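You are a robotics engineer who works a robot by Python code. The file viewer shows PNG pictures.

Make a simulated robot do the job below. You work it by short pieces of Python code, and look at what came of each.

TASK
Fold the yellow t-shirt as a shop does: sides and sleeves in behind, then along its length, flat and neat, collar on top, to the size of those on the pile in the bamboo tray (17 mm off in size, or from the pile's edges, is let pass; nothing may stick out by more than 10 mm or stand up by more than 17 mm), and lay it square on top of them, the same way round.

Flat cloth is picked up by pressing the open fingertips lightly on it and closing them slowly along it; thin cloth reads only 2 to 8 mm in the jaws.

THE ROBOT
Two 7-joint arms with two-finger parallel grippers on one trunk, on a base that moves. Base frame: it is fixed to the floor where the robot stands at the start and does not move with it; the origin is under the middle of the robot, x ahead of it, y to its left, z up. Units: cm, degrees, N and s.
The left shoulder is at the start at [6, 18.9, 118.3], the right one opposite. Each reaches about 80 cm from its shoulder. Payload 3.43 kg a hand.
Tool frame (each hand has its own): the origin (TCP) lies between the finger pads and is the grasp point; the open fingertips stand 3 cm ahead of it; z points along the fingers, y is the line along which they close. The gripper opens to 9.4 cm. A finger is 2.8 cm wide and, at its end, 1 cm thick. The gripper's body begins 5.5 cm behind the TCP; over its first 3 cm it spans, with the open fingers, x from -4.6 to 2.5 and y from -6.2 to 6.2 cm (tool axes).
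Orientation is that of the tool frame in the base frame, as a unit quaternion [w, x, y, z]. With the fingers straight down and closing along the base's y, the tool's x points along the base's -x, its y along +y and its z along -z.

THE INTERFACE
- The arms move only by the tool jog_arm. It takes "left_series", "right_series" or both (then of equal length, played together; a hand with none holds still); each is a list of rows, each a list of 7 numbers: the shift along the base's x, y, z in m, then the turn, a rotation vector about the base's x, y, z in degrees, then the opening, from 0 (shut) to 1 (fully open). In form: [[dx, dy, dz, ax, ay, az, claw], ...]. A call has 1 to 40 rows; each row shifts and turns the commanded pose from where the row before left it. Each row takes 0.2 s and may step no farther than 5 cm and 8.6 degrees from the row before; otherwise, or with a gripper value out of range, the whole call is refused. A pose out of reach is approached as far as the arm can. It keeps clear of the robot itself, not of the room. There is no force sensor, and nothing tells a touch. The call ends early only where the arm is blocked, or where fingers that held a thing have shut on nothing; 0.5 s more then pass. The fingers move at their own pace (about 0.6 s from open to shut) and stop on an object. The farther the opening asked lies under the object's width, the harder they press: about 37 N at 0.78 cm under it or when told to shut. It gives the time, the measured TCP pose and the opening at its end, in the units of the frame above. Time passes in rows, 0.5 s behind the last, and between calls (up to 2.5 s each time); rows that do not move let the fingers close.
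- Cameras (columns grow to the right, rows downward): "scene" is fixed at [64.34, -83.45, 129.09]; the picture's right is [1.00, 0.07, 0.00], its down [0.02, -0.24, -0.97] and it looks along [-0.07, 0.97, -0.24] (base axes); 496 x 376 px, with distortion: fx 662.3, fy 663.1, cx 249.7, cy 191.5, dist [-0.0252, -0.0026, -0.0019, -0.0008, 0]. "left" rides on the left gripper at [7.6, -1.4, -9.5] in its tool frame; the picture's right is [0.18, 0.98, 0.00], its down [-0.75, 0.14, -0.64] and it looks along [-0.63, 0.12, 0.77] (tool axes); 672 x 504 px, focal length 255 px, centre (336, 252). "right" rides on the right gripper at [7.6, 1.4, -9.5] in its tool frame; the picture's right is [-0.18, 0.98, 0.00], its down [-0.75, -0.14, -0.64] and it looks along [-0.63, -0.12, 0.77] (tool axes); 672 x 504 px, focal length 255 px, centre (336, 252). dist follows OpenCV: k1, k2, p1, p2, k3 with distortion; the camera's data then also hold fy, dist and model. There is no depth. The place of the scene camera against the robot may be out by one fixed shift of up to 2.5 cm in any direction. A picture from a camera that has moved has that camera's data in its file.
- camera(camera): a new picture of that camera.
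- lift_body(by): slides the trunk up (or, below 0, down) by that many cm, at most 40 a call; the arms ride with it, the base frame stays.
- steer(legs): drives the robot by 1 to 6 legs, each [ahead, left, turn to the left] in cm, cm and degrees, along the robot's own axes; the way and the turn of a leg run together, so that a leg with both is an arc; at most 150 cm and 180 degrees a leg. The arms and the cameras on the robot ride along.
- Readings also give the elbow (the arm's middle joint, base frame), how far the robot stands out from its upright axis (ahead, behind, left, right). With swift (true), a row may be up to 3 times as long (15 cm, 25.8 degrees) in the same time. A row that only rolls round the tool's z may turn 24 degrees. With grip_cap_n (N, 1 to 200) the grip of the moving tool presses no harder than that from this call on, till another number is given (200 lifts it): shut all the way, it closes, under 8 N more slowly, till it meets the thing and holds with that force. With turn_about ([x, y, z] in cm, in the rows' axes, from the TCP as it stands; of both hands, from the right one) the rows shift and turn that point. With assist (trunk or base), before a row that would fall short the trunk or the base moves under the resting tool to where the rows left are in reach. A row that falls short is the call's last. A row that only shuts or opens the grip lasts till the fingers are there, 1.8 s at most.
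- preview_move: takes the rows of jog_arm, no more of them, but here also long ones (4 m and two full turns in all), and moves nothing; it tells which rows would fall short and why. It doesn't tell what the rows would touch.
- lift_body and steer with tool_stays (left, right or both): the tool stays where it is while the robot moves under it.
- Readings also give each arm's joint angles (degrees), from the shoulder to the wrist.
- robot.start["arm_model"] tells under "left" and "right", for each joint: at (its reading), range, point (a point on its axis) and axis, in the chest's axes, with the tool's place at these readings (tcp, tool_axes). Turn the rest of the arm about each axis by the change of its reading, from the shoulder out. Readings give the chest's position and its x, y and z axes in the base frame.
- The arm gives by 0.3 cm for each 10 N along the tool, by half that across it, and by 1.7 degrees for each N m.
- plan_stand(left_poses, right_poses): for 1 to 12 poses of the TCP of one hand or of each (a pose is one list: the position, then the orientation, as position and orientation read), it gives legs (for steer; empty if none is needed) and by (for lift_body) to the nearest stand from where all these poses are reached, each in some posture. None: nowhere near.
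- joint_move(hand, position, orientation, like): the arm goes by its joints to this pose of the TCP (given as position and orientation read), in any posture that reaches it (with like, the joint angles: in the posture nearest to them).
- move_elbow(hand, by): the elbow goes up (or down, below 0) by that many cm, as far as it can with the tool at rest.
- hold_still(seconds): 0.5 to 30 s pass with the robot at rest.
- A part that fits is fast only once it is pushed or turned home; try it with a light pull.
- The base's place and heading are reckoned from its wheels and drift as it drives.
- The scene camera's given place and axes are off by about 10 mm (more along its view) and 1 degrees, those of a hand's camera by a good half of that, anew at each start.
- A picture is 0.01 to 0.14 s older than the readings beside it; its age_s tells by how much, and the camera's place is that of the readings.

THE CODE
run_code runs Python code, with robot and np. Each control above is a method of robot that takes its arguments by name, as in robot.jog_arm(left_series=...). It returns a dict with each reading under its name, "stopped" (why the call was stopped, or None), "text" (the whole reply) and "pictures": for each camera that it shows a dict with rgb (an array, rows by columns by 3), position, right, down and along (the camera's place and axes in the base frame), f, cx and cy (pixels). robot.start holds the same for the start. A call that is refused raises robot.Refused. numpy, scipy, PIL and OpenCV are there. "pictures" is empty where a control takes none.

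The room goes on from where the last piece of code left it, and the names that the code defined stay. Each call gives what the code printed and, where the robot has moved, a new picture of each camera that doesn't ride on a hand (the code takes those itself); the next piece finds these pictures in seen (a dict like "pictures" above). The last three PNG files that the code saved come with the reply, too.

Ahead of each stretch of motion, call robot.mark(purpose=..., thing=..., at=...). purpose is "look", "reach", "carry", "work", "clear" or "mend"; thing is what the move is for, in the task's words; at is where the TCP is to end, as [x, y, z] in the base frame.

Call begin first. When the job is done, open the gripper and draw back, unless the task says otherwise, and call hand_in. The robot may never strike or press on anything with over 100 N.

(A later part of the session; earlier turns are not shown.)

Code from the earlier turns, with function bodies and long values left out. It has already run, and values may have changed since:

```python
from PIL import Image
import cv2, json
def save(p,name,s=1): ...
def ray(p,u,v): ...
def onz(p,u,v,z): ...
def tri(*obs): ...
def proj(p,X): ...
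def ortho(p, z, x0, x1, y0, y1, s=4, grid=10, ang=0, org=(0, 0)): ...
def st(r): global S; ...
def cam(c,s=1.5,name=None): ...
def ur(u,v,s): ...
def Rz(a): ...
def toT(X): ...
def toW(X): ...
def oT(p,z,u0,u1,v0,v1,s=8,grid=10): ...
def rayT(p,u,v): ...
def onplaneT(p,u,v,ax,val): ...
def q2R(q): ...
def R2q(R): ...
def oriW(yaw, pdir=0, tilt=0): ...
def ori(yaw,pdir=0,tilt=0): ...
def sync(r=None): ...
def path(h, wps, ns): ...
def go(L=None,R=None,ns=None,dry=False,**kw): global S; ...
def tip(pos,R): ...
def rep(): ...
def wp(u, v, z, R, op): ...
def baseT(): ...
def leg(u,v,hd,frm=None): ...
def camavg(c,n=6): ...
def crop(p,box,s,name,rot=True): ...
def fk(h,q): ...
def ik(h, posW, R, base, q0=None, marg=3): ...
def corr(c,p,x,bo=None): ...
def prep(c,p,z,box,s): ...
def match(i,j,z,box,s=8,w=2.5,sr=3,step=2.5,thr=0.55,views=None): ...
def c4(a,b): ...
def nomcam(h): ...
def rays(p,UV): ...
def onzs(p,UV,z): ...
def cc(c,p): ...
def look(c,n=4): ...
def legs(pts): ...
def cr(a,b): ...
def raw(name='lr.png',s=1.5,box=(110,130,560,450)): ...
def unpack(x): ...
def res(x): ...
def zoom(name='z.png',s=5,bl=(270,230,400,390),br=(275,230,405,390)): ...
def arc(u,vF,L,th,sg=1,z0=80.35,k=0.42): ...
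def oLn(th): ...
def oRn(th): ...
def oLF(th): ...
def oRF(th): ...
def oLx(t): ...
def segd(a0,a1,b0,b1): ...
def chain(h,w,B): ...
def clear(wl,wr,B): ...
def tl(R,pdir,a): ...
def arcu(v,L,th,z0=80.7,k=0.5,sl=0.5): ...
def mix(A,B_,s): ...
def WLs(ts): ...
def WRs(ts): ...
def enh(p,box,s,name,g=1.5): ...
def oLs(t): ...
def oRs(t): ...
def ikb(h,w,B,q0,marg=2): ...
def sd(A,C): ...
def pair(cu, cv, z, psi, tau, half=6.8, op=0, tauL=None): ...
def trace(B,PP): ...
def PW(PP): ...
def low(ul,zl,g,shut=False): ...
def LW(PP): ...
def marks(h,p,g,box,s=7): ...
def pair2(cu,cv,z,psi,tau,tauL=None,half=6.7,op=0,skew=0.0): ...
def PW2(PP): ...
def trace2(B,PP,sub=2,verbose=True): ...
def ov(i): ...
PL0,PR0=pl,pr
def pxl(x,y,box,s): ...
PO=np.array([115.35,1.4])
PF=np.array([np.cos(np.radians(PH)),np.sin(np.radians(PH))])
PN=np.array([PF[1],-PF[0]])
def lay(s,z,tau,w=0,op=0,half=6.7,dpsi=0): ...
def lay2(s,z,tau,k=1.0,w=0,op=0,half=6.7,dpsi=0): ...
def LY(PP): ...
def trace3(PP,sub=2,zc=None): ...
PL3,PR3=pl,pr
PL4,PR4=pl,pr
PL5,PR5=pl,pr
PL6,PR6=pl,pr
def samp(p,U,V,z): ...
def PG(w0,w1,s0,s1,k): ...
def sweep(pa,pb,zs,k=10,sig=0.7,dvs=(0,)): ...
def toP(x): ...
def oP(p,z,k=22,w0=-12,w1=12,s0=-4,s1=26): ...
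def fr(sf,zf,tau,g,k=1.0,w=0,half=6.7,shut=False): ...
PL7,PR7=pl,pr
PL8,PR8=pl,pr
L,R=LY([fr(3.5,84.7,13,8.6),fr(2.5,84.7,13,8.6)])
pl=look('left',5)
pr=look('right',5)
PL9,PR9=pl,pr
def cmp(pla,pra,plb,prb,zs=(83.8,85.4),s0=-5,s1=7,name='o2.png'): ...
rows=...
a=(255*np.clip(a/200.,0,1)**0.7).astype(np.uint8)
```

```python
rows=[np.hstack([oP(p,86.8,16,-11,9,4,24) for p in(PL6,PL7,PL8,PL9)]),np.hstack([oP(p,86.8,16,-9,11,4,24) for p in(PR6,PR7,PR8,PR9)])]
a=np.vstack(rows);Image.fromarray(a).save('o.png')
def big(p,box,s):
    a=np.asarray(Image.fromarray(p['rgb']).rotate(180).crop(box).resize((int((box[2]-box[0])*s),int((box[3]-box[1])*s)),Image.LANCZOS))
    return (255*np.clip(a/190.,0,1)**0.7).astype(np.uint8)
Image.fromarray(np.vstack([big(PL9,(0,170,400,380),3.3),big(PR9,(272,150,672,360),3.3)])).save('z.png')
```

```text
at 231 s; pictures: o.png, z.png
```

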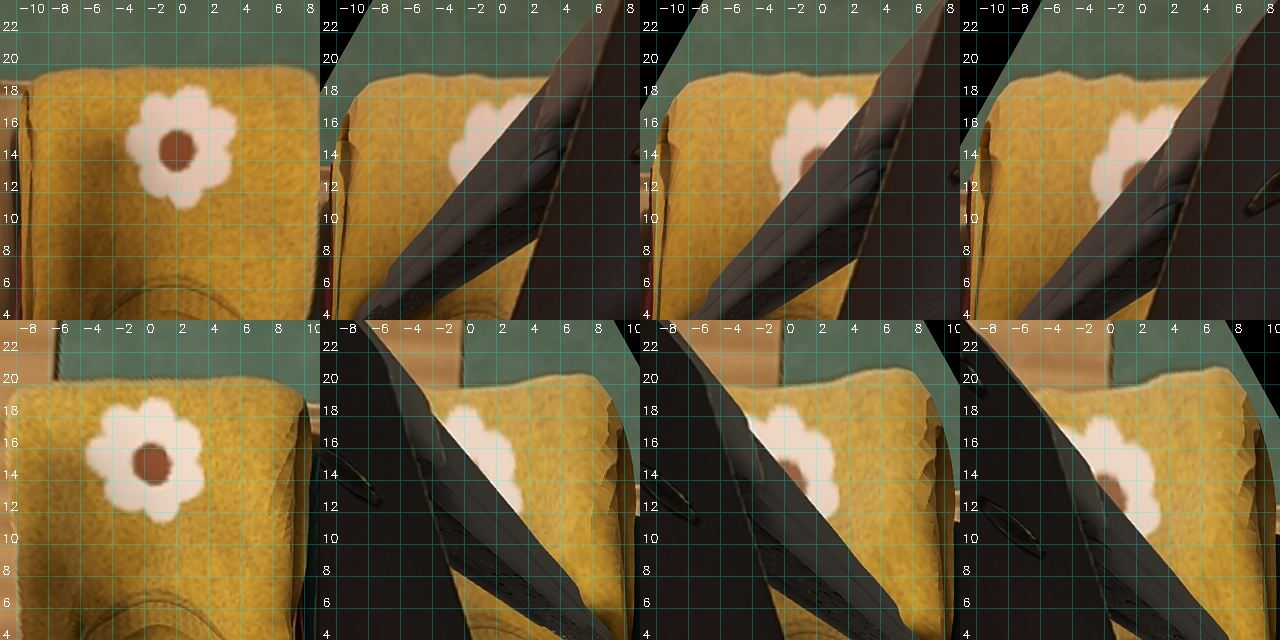

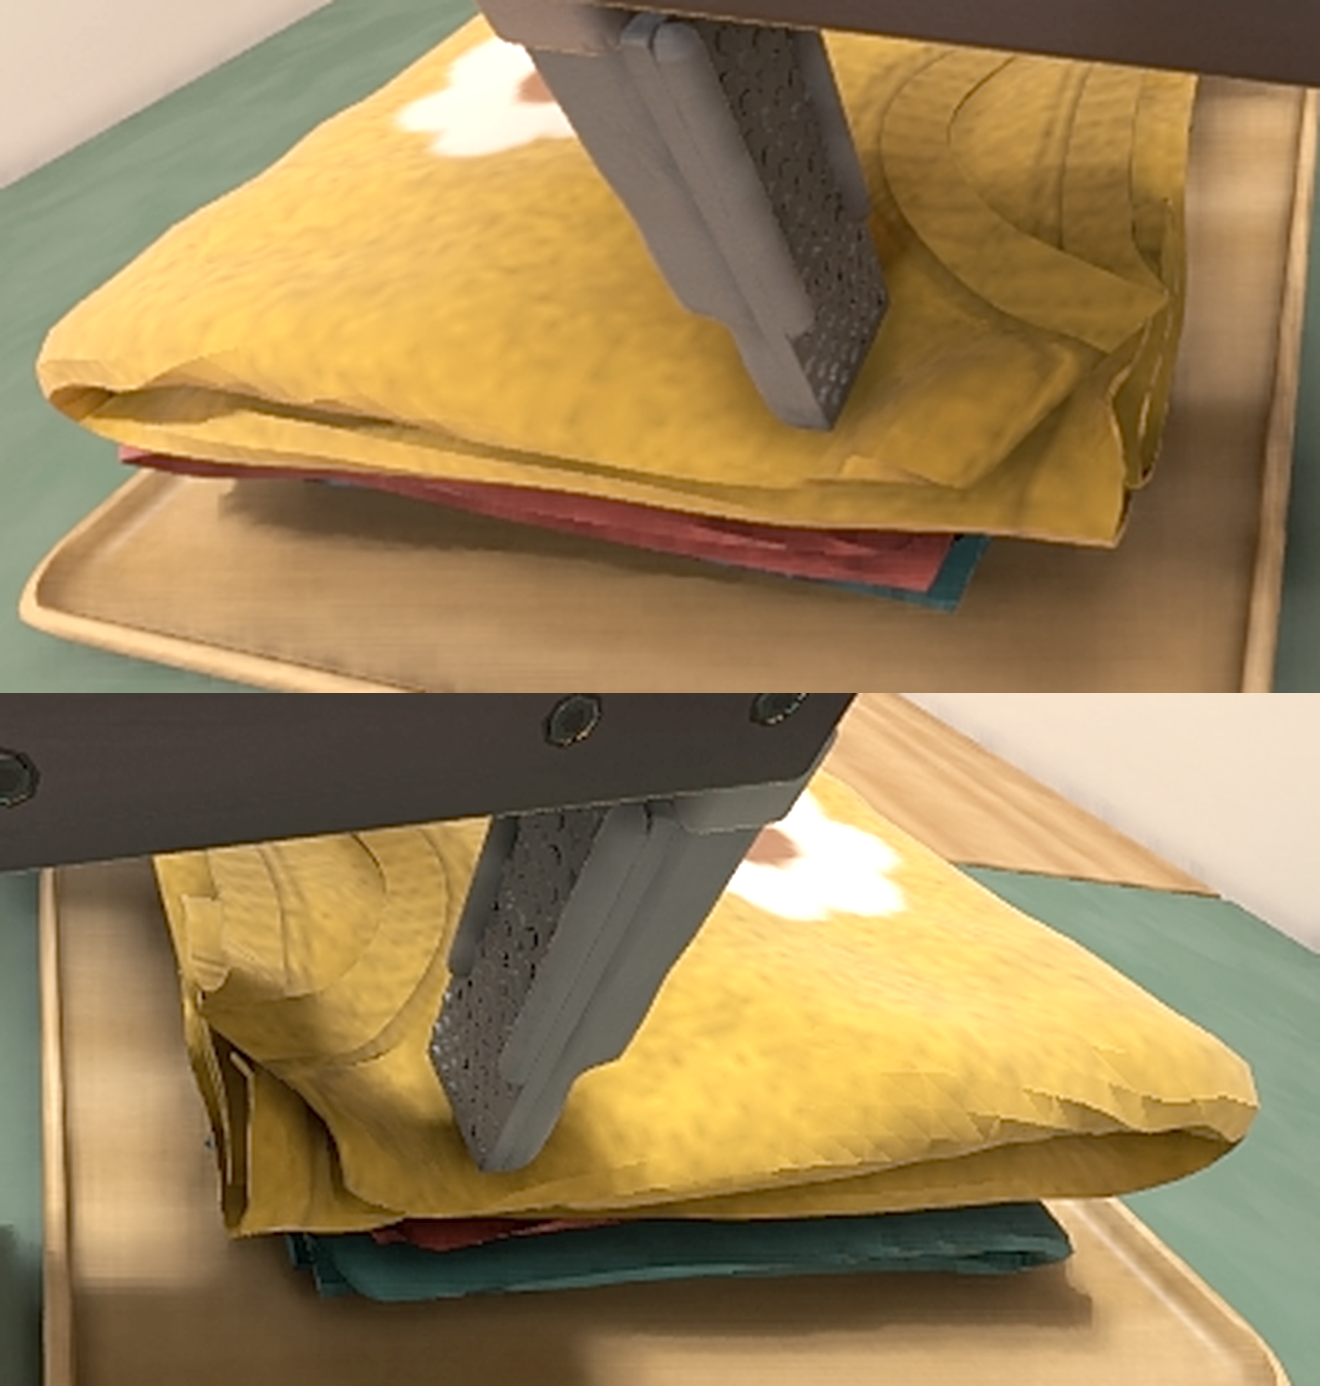

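```python
def side(p,w,k=30,s0=-4,s1=24,z0=81.5,z1=88.5):
    s,z=np.meshgrid(np.arange(s0,s1,1/k),np.arange(z1,z0,-1/k))
    U=PO[0]+PN[0]*w+PF[0]*s;V=PO[1]+PN[1]*w+PF[1]*s
    a=np.clip(samp(p,U,V,z),0,255);a=(255*np.clip(a/190.,0,1)**0.7).astype(np.uint8).copy();ov=a.copy()
    for x in range(int(s0),int(s1),2):
        cv2.line(ov,(int((x-s0)*k),0),(int((x-s0)*k),a.shape[0]),(0,255,255),1)
        for im in(a,ov):cv2.putText(im,str(x),(int((x-s0)*k)+2,12),0,0.4,(255,255,255),1)
    for y in range(int(np.ceil(z0)),int(z1)+1):
        cv2.line(ov,(0,int((z1-y)*k)),(a.shape[1],int((z1-y)*k)),(0,255,255),1)
        for im in(a,ov):cv2.putText(im,str(y),(2,int((z1-y)*k)-2),0,0.4,(255,255,255),1)
    return cv2.addWeighted(a,0.8,ov,0.2,0)
Image.fromarray(np.vstack([side(p,-9.0,42) for p in(PL5,PL7,PL8,PL9)])).save('sl.png')
Image.fromarray(np.vstack([side(p,9.0,42) for p in(PR5,PR7,PR8,PR9)])).save('sr.png')
```

```text
at 231 s; pictures: sl.png, sr.png
```

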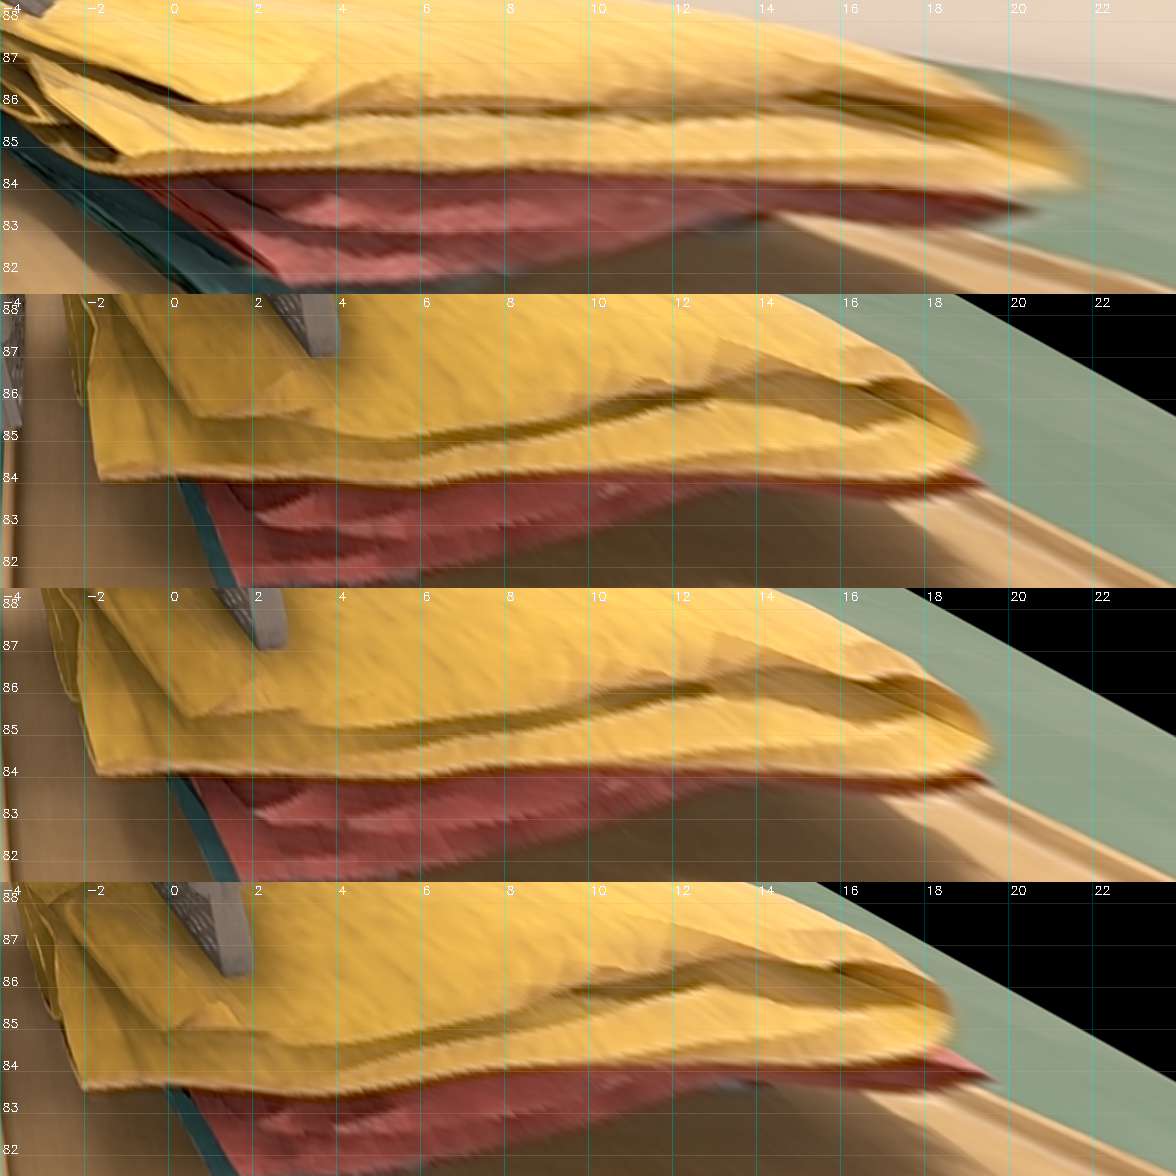

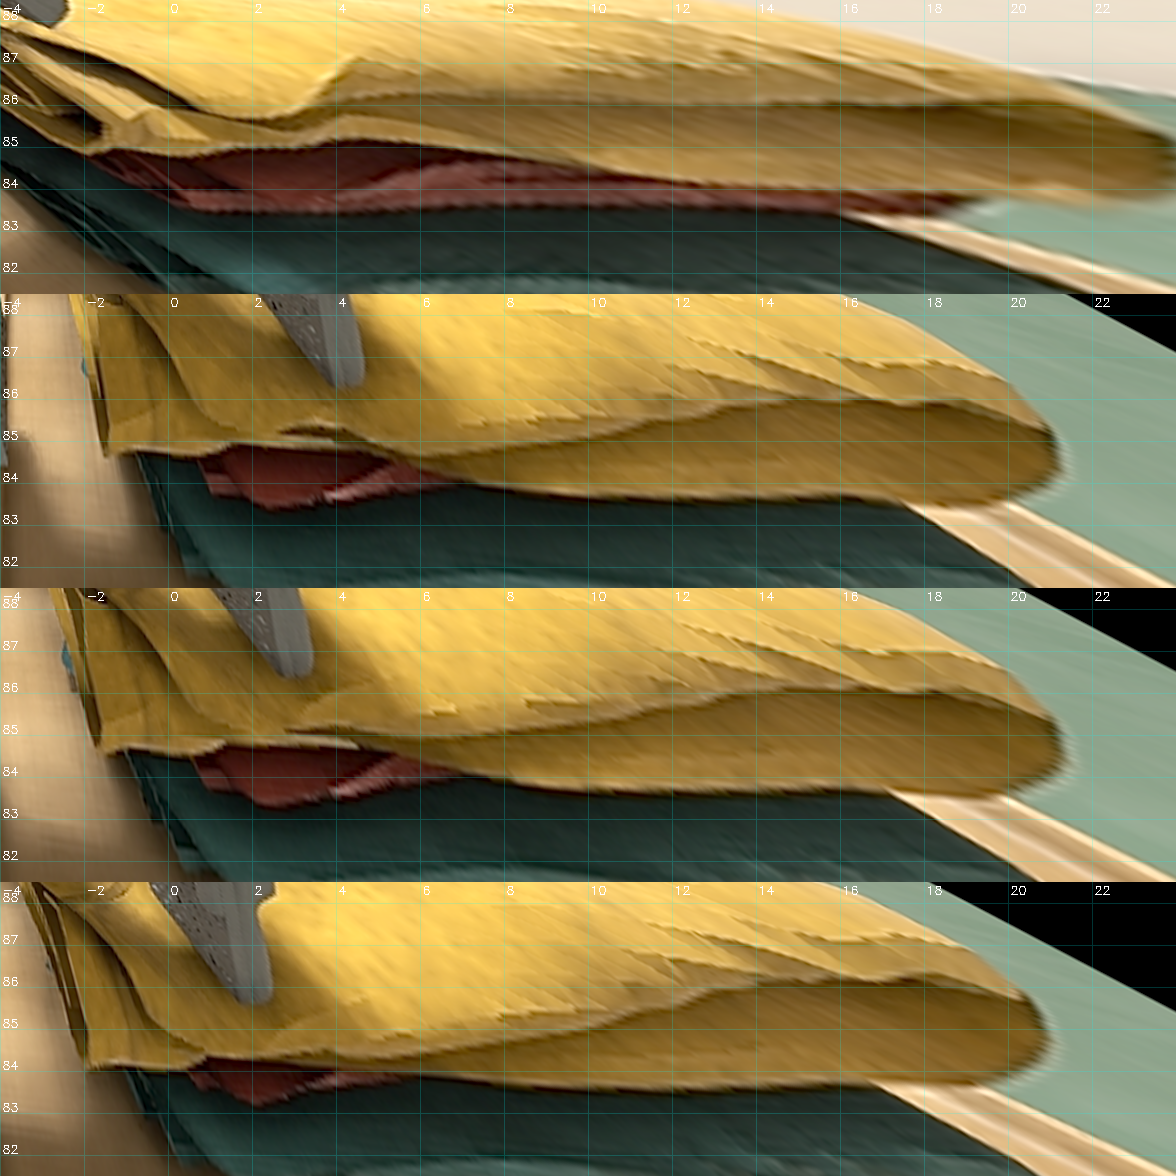

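```python
L,R=LY([fr(1.3,84.55,13,8.6)])
r=go(L,R,ns=[4])
pl=look('left',5);pr=look('right',5)
PL10,PR10=pl,pr
cmp(PL9,PR9,PL10,PR10,(83.3,84.8),-6,6)
Image.fromarray(np.vstack([side(p,-9.0,42,-6,22) for p in(PL9,PL10)]+[side(p,9.0,42,-6,22) for p in(PR9,PR10)])).save('sl.png')
Image.fromarray(np.vstack([big(PL10,(0,170,400,380),3.3),big(PR10,(272,150,672,360),3.3)])).save('z.png')
```

```text
left tipT [109.02  -1.67  83.46] err [ 0.1   0.28 -0.12] [-0.2 -0.1  0. ] w 8.5 J [-15.1, 57.6, 42.3, 74.4, -0.1, -7.8, -73.7] elb [106. -13. 133.]
right tipT [122.34  -0.9   83.47] err [ 0.05  0.2  -0.11] [ 0.  -0.3 -0.2] w 8.47 J [-20.0, 70.1, 17.5, 89.3, 1.5, -10.5, -73.4] elb [126. -11. 133.]
at 233 s; pictures: scene, o2.png, sl.png, z.png
```

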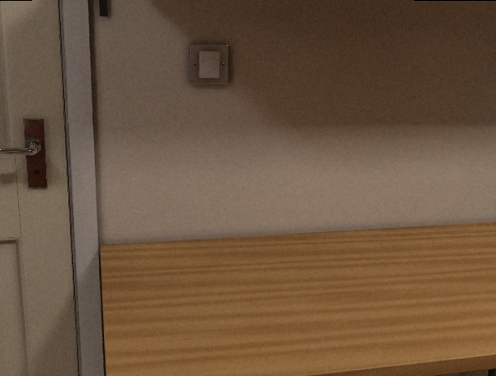

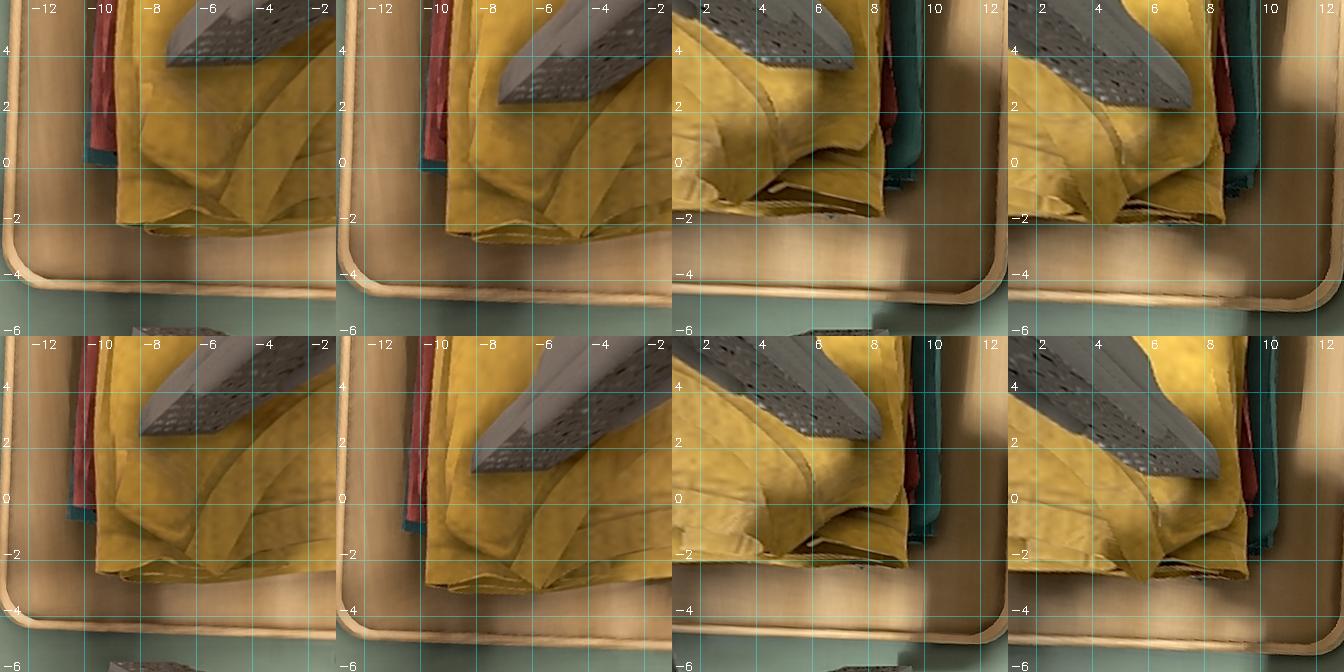

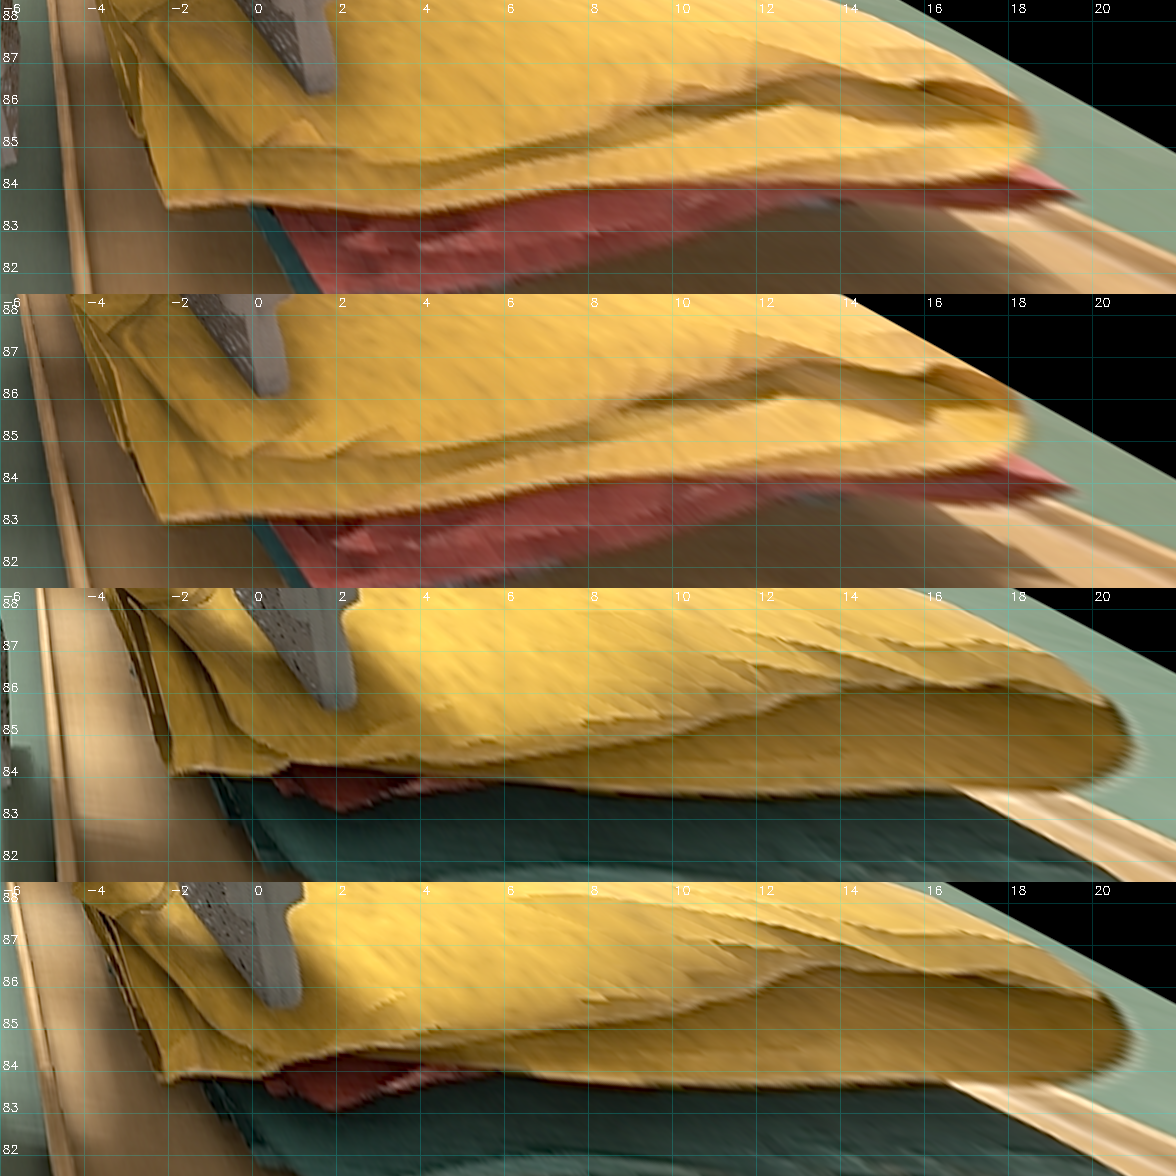

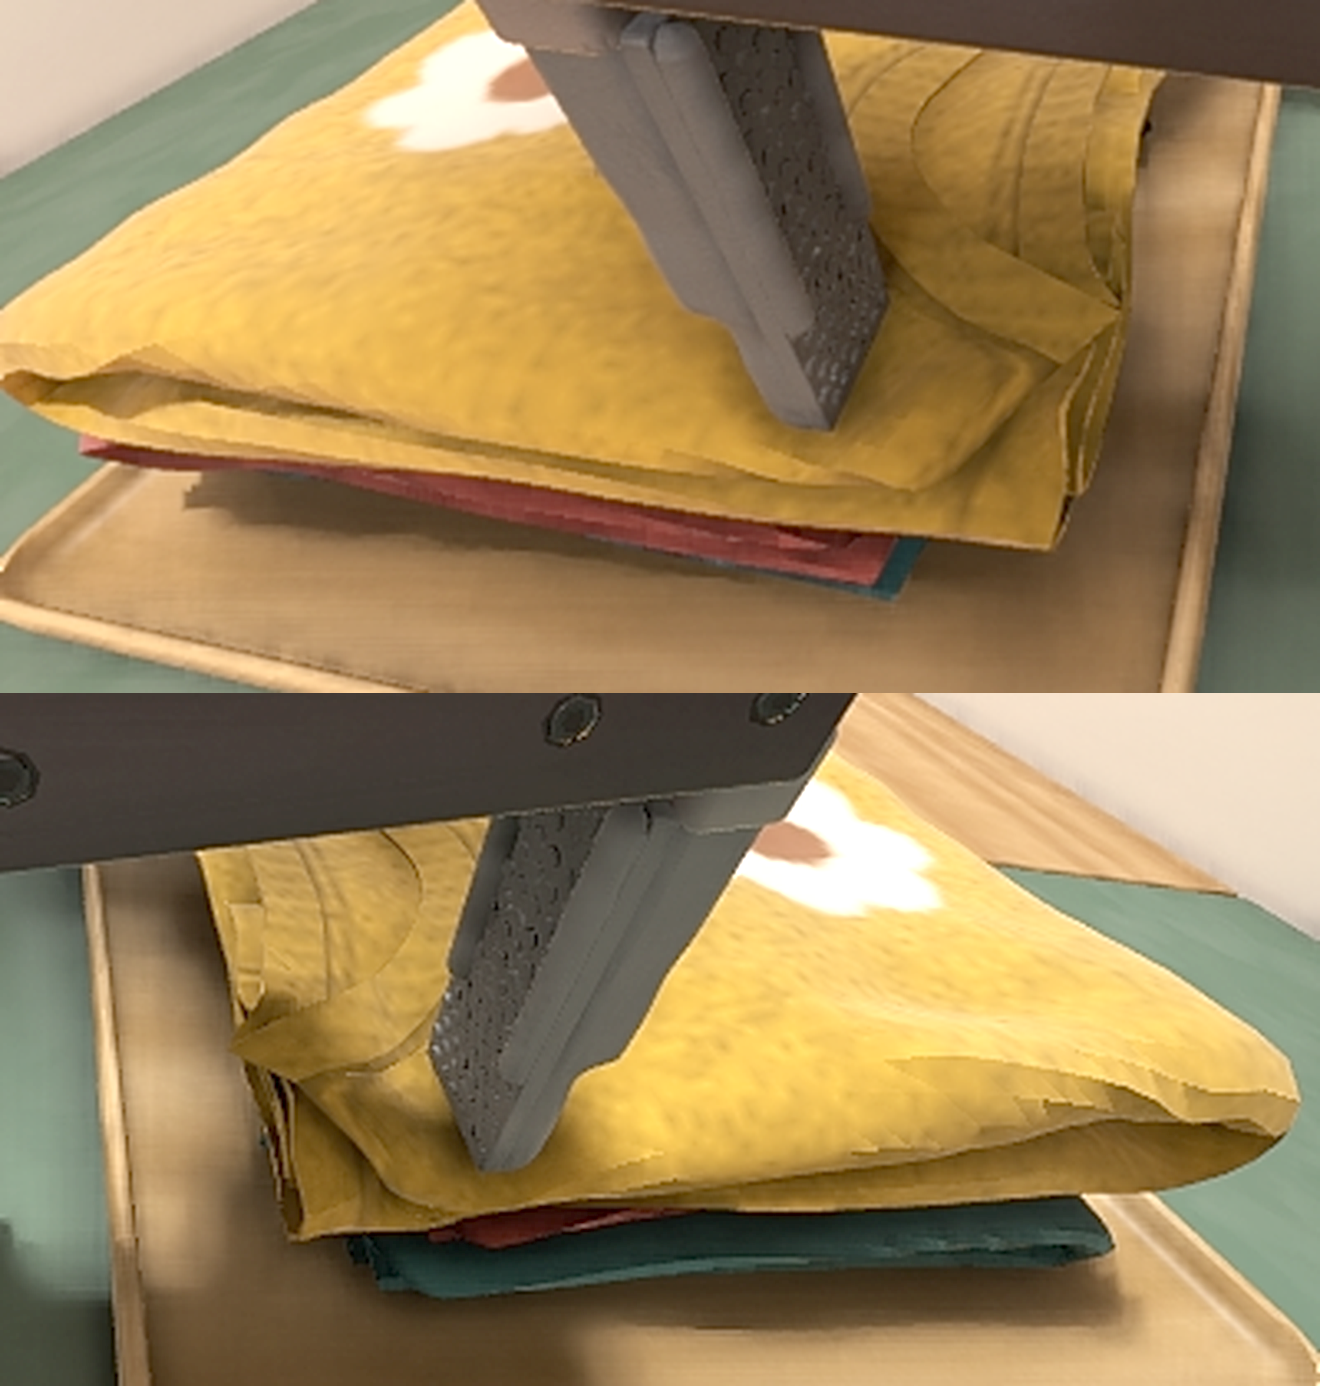

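```python
def lo(sl,zl,tau,g,k=0.3,half=6.9,w=0,shut=False):
    c,s_=np.cos(np.radians(tau)),np.sin(np.radians(tau))
    return (sl+g/2*c,zl+g/2*s_,tau,k,w,0 if shut else min(1,g/9.41),half,0)
PP=[lo(-5.2,82.5,28,7.1,0.8,6.75),lo(-3.4,82.15,45,5.8,0.45,6.85),lo(-2.4,82.05,55,5.0,0.25),lo(-1.1,82.0,57,4.8,0.2)]
trace3([fr(1.3,84.55,13,8.6)]+PP,2)
robot.mark(purpose='mend',thing='collar edge of the folded yellow t-shirt, to set it square on the pile',at=[float(x) for x in lay2(*lo(0,84.4,48,.7))[0][0]])
L,R=LY(PP)
r=go(L,R,ns=[4,4,3,3])
pl=look('left',5);pr=look('right',5)
PL11,PR11=pl,pr
Image.fromarray(np.hstack([big(pl,(190,150,420,430),3.0),big(pr,(255,150,485,430),3.0)])).save('z.png')
raw('lr.png',1.5,(110,130,560,480))
```

```text
[-2.9, 83.6, 13.0, 1.0, 0.0, 0.9, 6.7, 0.0] 0.0 0.0 [-15, 57, 43, 75, -1, -8, -73] [-20, 70, 18, 90, 0, -11, -72] [4.0, 4.0]
[-2.5, 83.9, 20.5, 0.9, 0.0, 0.8, 6.7, 0.0] 0.0 0.0 [-15, 56, 47, 77, 2, -20, -76] [-20, 69, 21, 92, 2, -24, -74] [5.0, 6.0]
[-2.1, 84.2, 28.0, 0.8, 0.0, 0.8, 6.8, 0.0] 0.0 0.0 [-16, 56, 50, 77, 4, -32, -78] [-21, 69, 24, 94, 4, -36, -76] [6.0, 7.0]
[-1.7, 84.2, 36.5, 0.6, 0.0, 0.7, 6.8, 0.0] 0.0 0.0 [-17, 57, 54, 76, 7, -44, -80] [-23, 71, 27, 93, 8, -48, -78] [6.0, 7.0]
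[-1.3, 84.2, 45.0, 0.4, 0.0, 0.6, 6.8, 0.0] 0.0 0.0 [-20, 61, 57, 73, 12, -55, -82] [-25, 74, 30, 91, 13, -60, -80] [5.0, 6.0]
[-1.2, 84.1, 50.0, 0.4, 0.0, 0.6, 6.9, 0.0] 0.0 0.0 [-22, 64, 58, 70, 15, -61, -82] [-27, 77, 30, 89, 16, -66, -80] [4.0, 5.0]
[-1.0, 84.1, 55.0, 0.2, 0.0, 0.5, 6.9, 0.0] 0.0 0.0 [-24, 68, 58, 67, 19, -67, -83] [-29, 80, 31, 86, 20, -71, -80] [3.0, 4.0]
[-0.4, 84.1, 56.0, 0.2, 0.0, 0.5, 6.9, 0.0] 0.0 0.0 [-24, 69, 57, 66, 19, -67, -83] [-29, 81, 30, 85, 21, -71, -81] [3.0, 3.0]
[0.2, 84.0, 57.0, 0.2, 0.0, 0.5, 6.9, 0.0] 0.0 0.0 [-24, 70, 57, 65, 20, -67, -84] [-29, 82, 30, 84, 21, -71, -82] [3.0, 3.0]
left tipT [108.67   1.38  83.87] err [ 0.14  0.26 -0.14] [-0.2 -0.  -0.2] w 4.97 J [-23.5, 68.3, 57.1, 65.4, 19.8, -67.1, -84.0] elb [109. -17. 124.]
right tipT [122.38   2.2   83.84] err [ 0.09  0.21 -0.16] [-0.2 -0.1 -0.1] w 4.97 J [-28.5, 81.5, 28.5, 85.4, 20.8, -71.2, -81.6] elb [123. -14. 124.]
at 236 s; pictures: scene, z.png, lr.png
```

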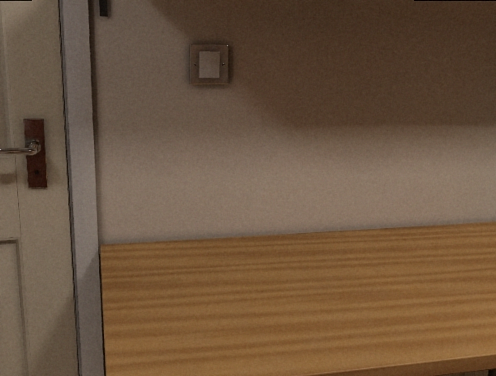

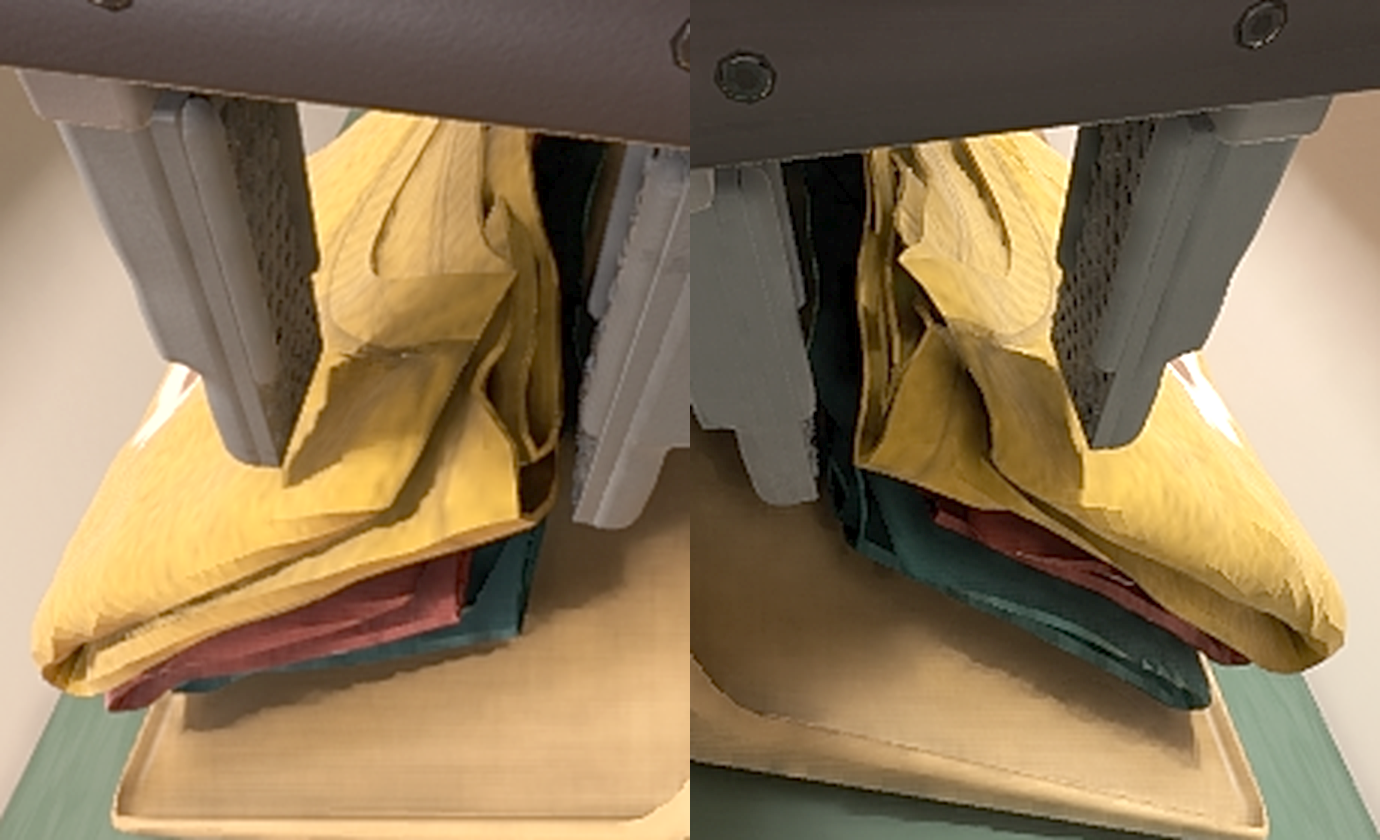

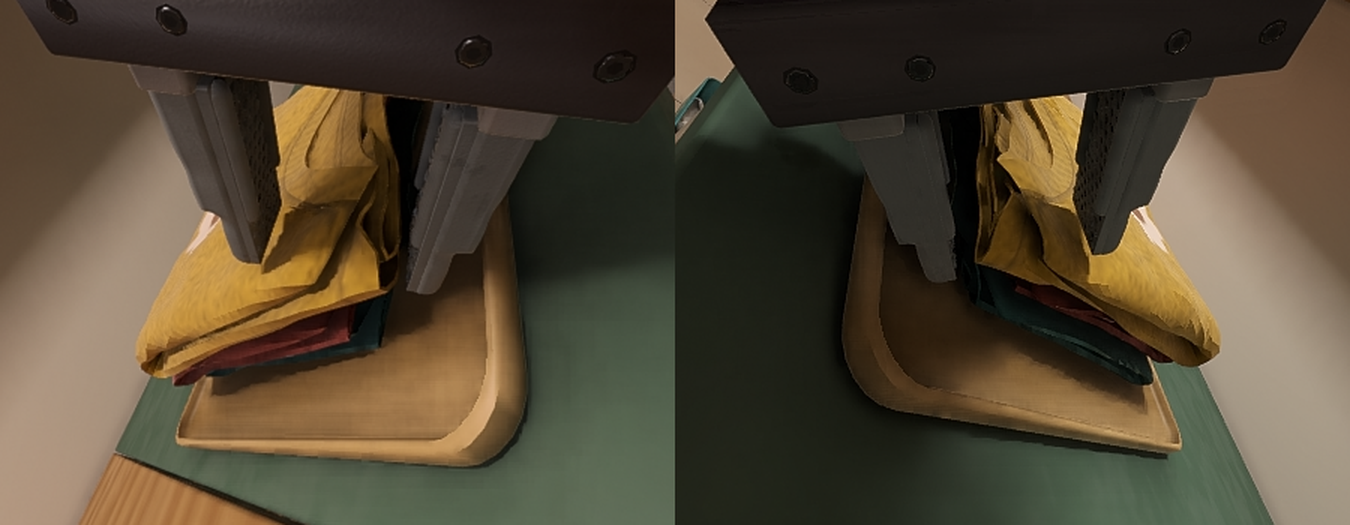

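```python
def onw(p,x,y,w):
    o,d=ray(p,x,y);a=toPf(o);b=toPf(o+d)-a;return (a+b*(w-a[0])/b[0]).round(2)
def toPf(x):
    t=toT(x);d=t[:2]-PO;return np.array([d@PN,d@PF,t[2]])
bl=(190,150);br=(255,150)
for k,a,ws in(('L neck',(515,270),(-5.2,-5.5)),('L shoulder',(388,510),(-8.6,-8.8)),('L hem corner',(530,520),(-8.6,-8.9))):
    print(k,[onw(PL11,*pxl(*a,bl,3.0),w) for w in ws])
for k,a,ws in(('R neck',(900-690,258),(4.9,5.4)),('R shoulder',(992-690,462),(8.4,8.7)),('R hem corner',(857-690,466),(8.3,8.6))):
    print(k,[onw(PR11,*pxl(*a,br,3.0),w) for w in ws])
print(toP(PL11['position']),toP(PR11['position']))
for h,sg in(('left',1),('right',-1)):
    T=np.array(S[h+'_position']);Rr=q2R(S[h+'_orientation']);g=S[h+'_gripper_width']
    print(h,[toP(T+Rr.apply([0,y*g/2,3])) for y in(1,-1)])
# triangulated with the picture before (features may have moved a little)
for k,a,b in(('L neck',(515,270),(1120,310)),('L shoulder',(388,510),(912,487)),('L hem corner',(530,520),(1052,548))):
    x,e=tri((PL11,*pxl(*a,bl,3.0)),(PL10,*pxl(*b,(0,170),3.3)));print(k,toP(x),e)
for k,a,b in(('R neck',(210,258),(232,1048-693)),('R hem corner',(167,466),(298,1238-693))):
    x,e=tri((PR11,*pxl(*a,br,3.0)),(PR10,*pxl(*b,(272,150),3.3)));print(k,toP(x),e)
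```

```text
L neck [array([-5.2 , -2.51, 84.51]), array([-5.5 , -2.76, 84.66])]
L shoulder [array([-8.6 ,  0.41, 84.36]), array([-8.8 ,  0.04, 84.53])]
L hem corner [array([-8.6 , -1.26, 82.72]), array([-8.9 , -1.72, 83.06])]
R neck [array([ 4.9 , -1.77, 84.55]), array([ 5.4 , -2.22, 84.77])]
R shoulder [array([ 8.4 ,  0.53, 84.34]), array([ 8.7 ,  0.02, 84.56])]
R hem corner [array([ 8.3 , -1.19, 82.56]), array([ 8.6 , -1.62, 82.85])]
[-14.41 -10.18  89.2 ] [ 15.25 -11.08  89.19]
left [array([-6.67,  1.75, 85.95]), array([-6.68, -0.97, 81.79])]
right [array([ 7.07, -0.99, 81.76]), array([ 7.07,  1.73, 85.92])]
L neck [-5.72 -2.99 84.8 ] [0.04, 0.04]
L shoulder [-9.09 -0.57 84.81] [0.04, 0.04]
L hem corner [-9.23 -2.34 83.51] [0.07, 0.07]
R neck [ 6.12 -2.89 85.11] [0.02, 0.02]
R hem corner [ 8.53 -1.65 82.87] [0.07, 0.07]
at 236 s; pictures: none, as the robot has not moved
```

```python
PP=[lo(-0.4,82.05,57,4.9,0.2,7.05,-0.2),lo(-0.25,83.4,53,3.6,0.2,7.05,-0.2),lo(0.15,84.4,49,2.0,0.2,7.05,-0.2),lo(0.3,84.7,48,0.7,0.2,7.05,-0.2,True),lo(0.3,84.7,48,0.7,0.2,7.05,-0.2,True)]
L,R=LY(PP)
r=go(L,R,ns=[3,4,4,3,2])
pl=look('left',5);pr=look('right',5)
PL12,PR12=pl,pr
Image.fromarray(np.hstack([big(pl,(190,150,420,430),3.0),big(pr,(255,150,485,430),3.0)])).save('z.png')
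zoom('z2.png',5)
```

```text
left tipT [108.33   1.76  84.8 ] err [ 0.15  0.34 -0.16] [-0.1 -0.1 -0.1] w 0.74 J [-20.8, 60.5, 55.5, 71.8, 17.2, -55.5, -84.9] elb [108. -16. 128.]
right tipT [122.25   2.52  84.81] err [ 0.04  0.2  -0.15] [-0.3  0.2 -0.2] w 0.77 J [-26.5, 74.5, 26.9, 90.7, 18.4, -59.3, -82.2] elb [123. -13. 128.]
at 240 s; pictures: scene, z.png, z2.png
```

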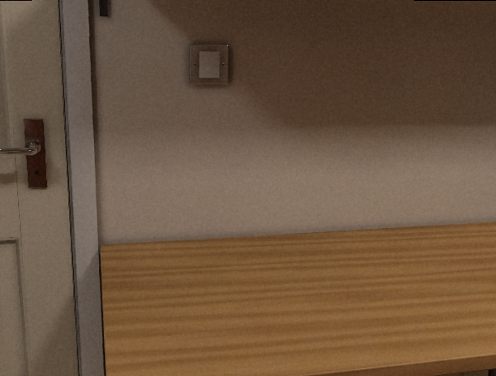

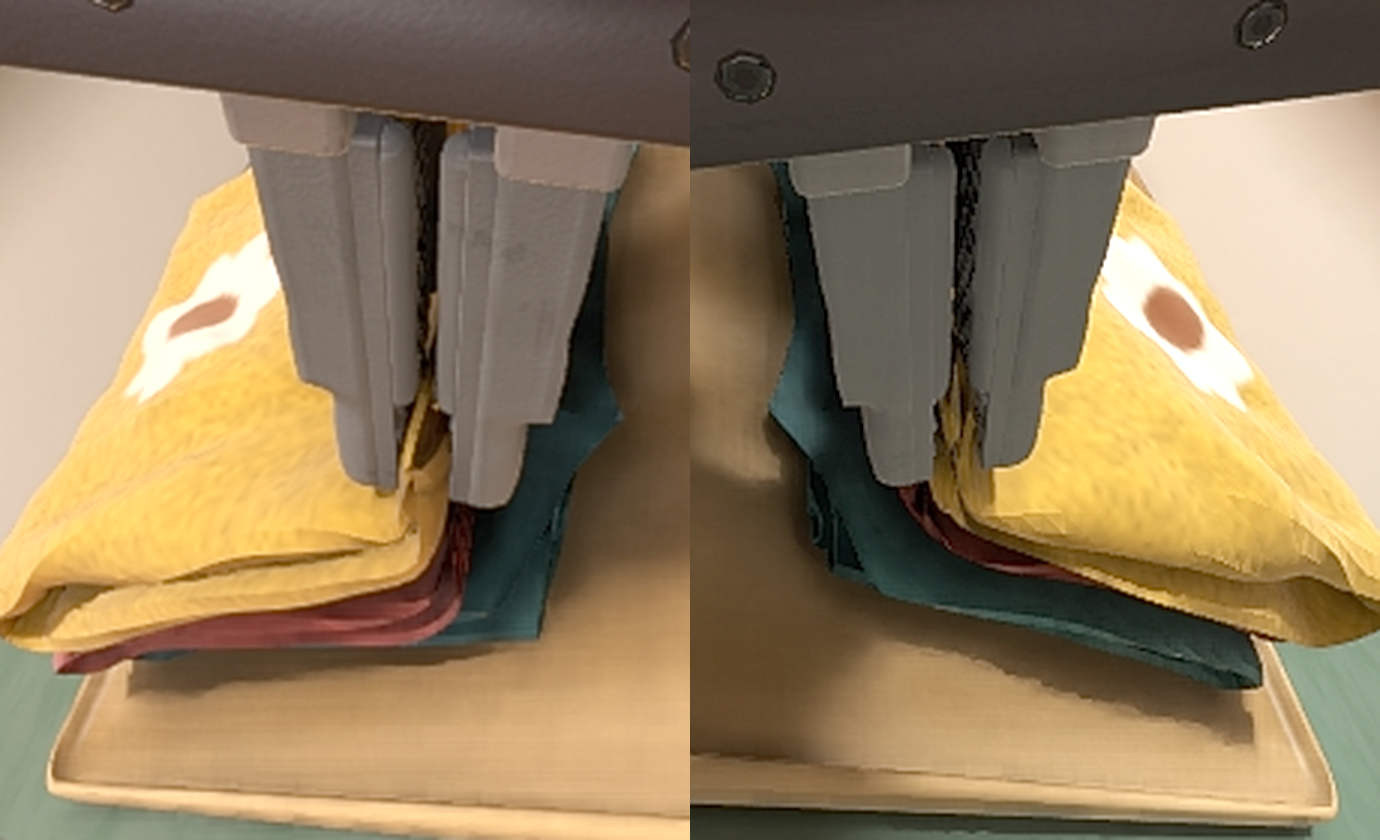

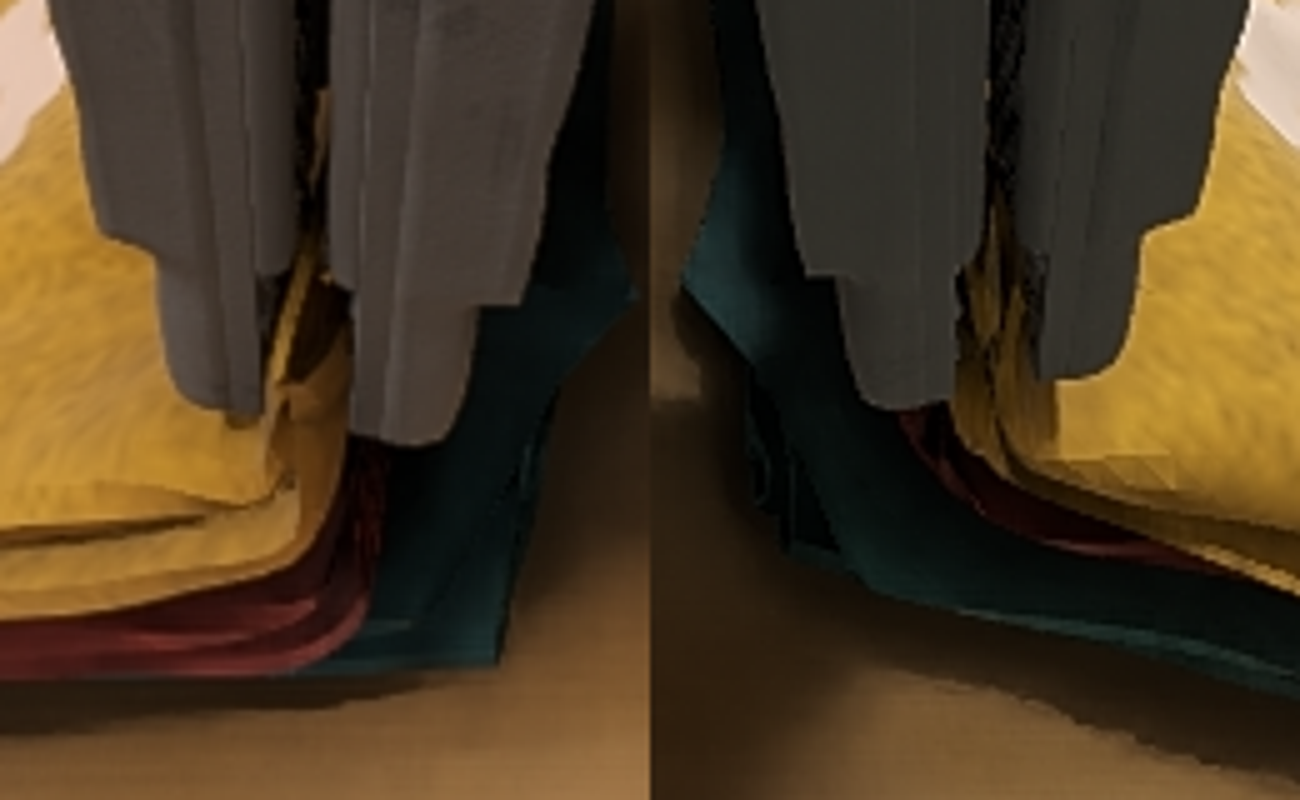

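```python
L,R=LY([(0.5,87.3,46,0.25,-0.2,0,7.05,0)])
r=go(L,R,ns=[5])
pl=look('left',5);pr=look('right',5)
PL13,PR13=pl,pr
Image.fromarray(np.hstack([big(pl,(200,170,450,450),2.8),big(pr,(225,170,475,450),2.8)])).save('z.png')
```

```text
left tipT [108.27   1.65  87.05] err [ 0.13  0.24 -0.25] [-0.   0.2 -0. ] w 0.74 J [-20.2, 54.3, 55.9, 77.0, 16.4, -53.1, -85.0] elb [108. -16. 131.]
right tipT [122.29   2.45  87.13] err [ 0.09  0.17 -0.16] [-0.2  0.1 -0.1] w 0.77 J [-25.7, 68.8, 27.2, 95.5, 17.0, -57.0, -82.2] elb [124. -13. 131.]
at 244 s; pictures: scene, z.png
```

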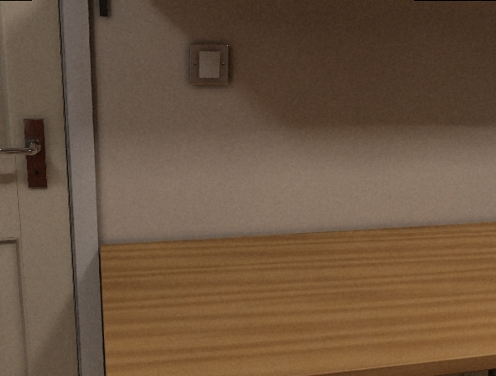

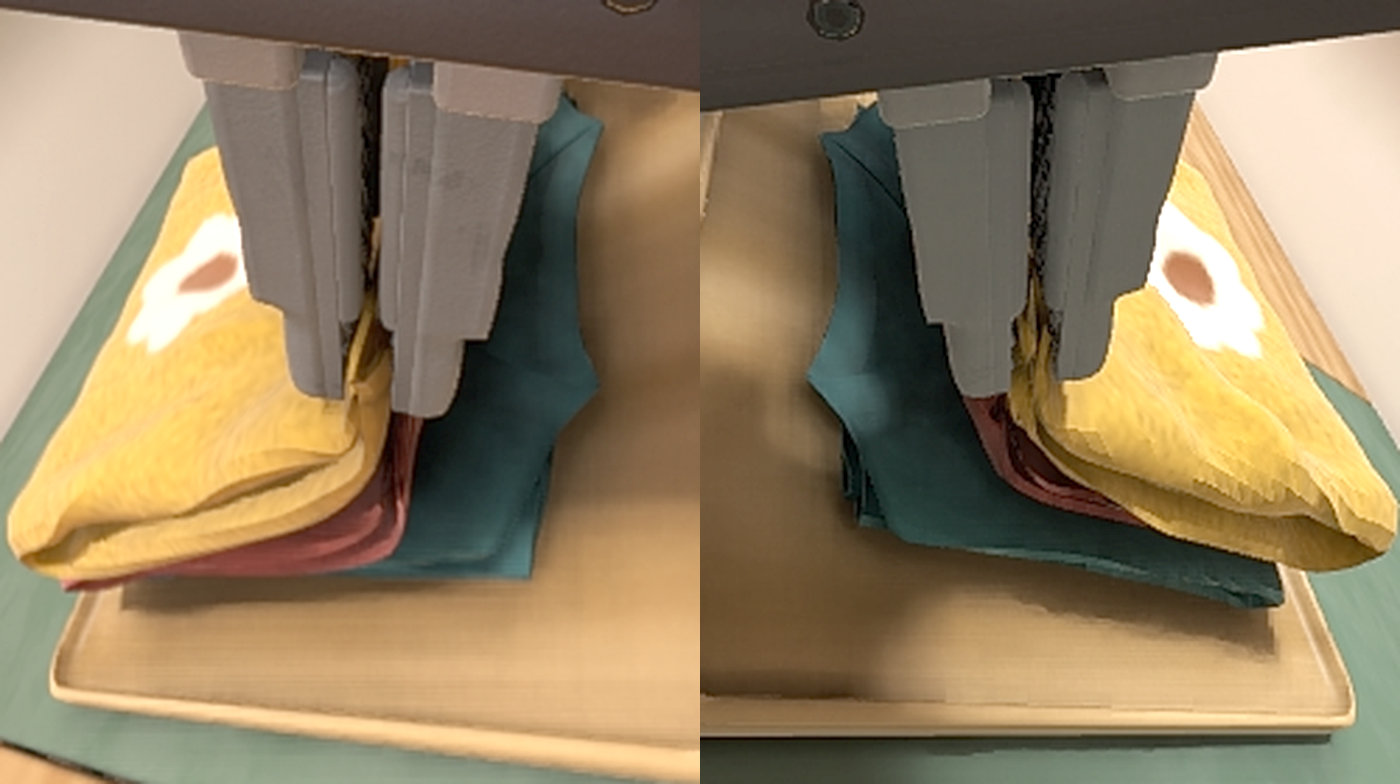

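```python
a=marks('left',PL13,-0.74,(285,240,385,385),7);b=marks('right',PR13,-0.77,(290,240,390,385),7)
Image.fromarray(np.hstack([a,b])).save('z.png')
Image.fromarray(np.vstack([side(p,-8.7,42,-4,24,80.5,89.5) for p in(PL13,)]+[side(p,8.5,42,-4,24,80.5,89.5) for p in(PR13,)])).save('sl.png')
```

```text
at 244 s; pictures: z.png, sl.png
```

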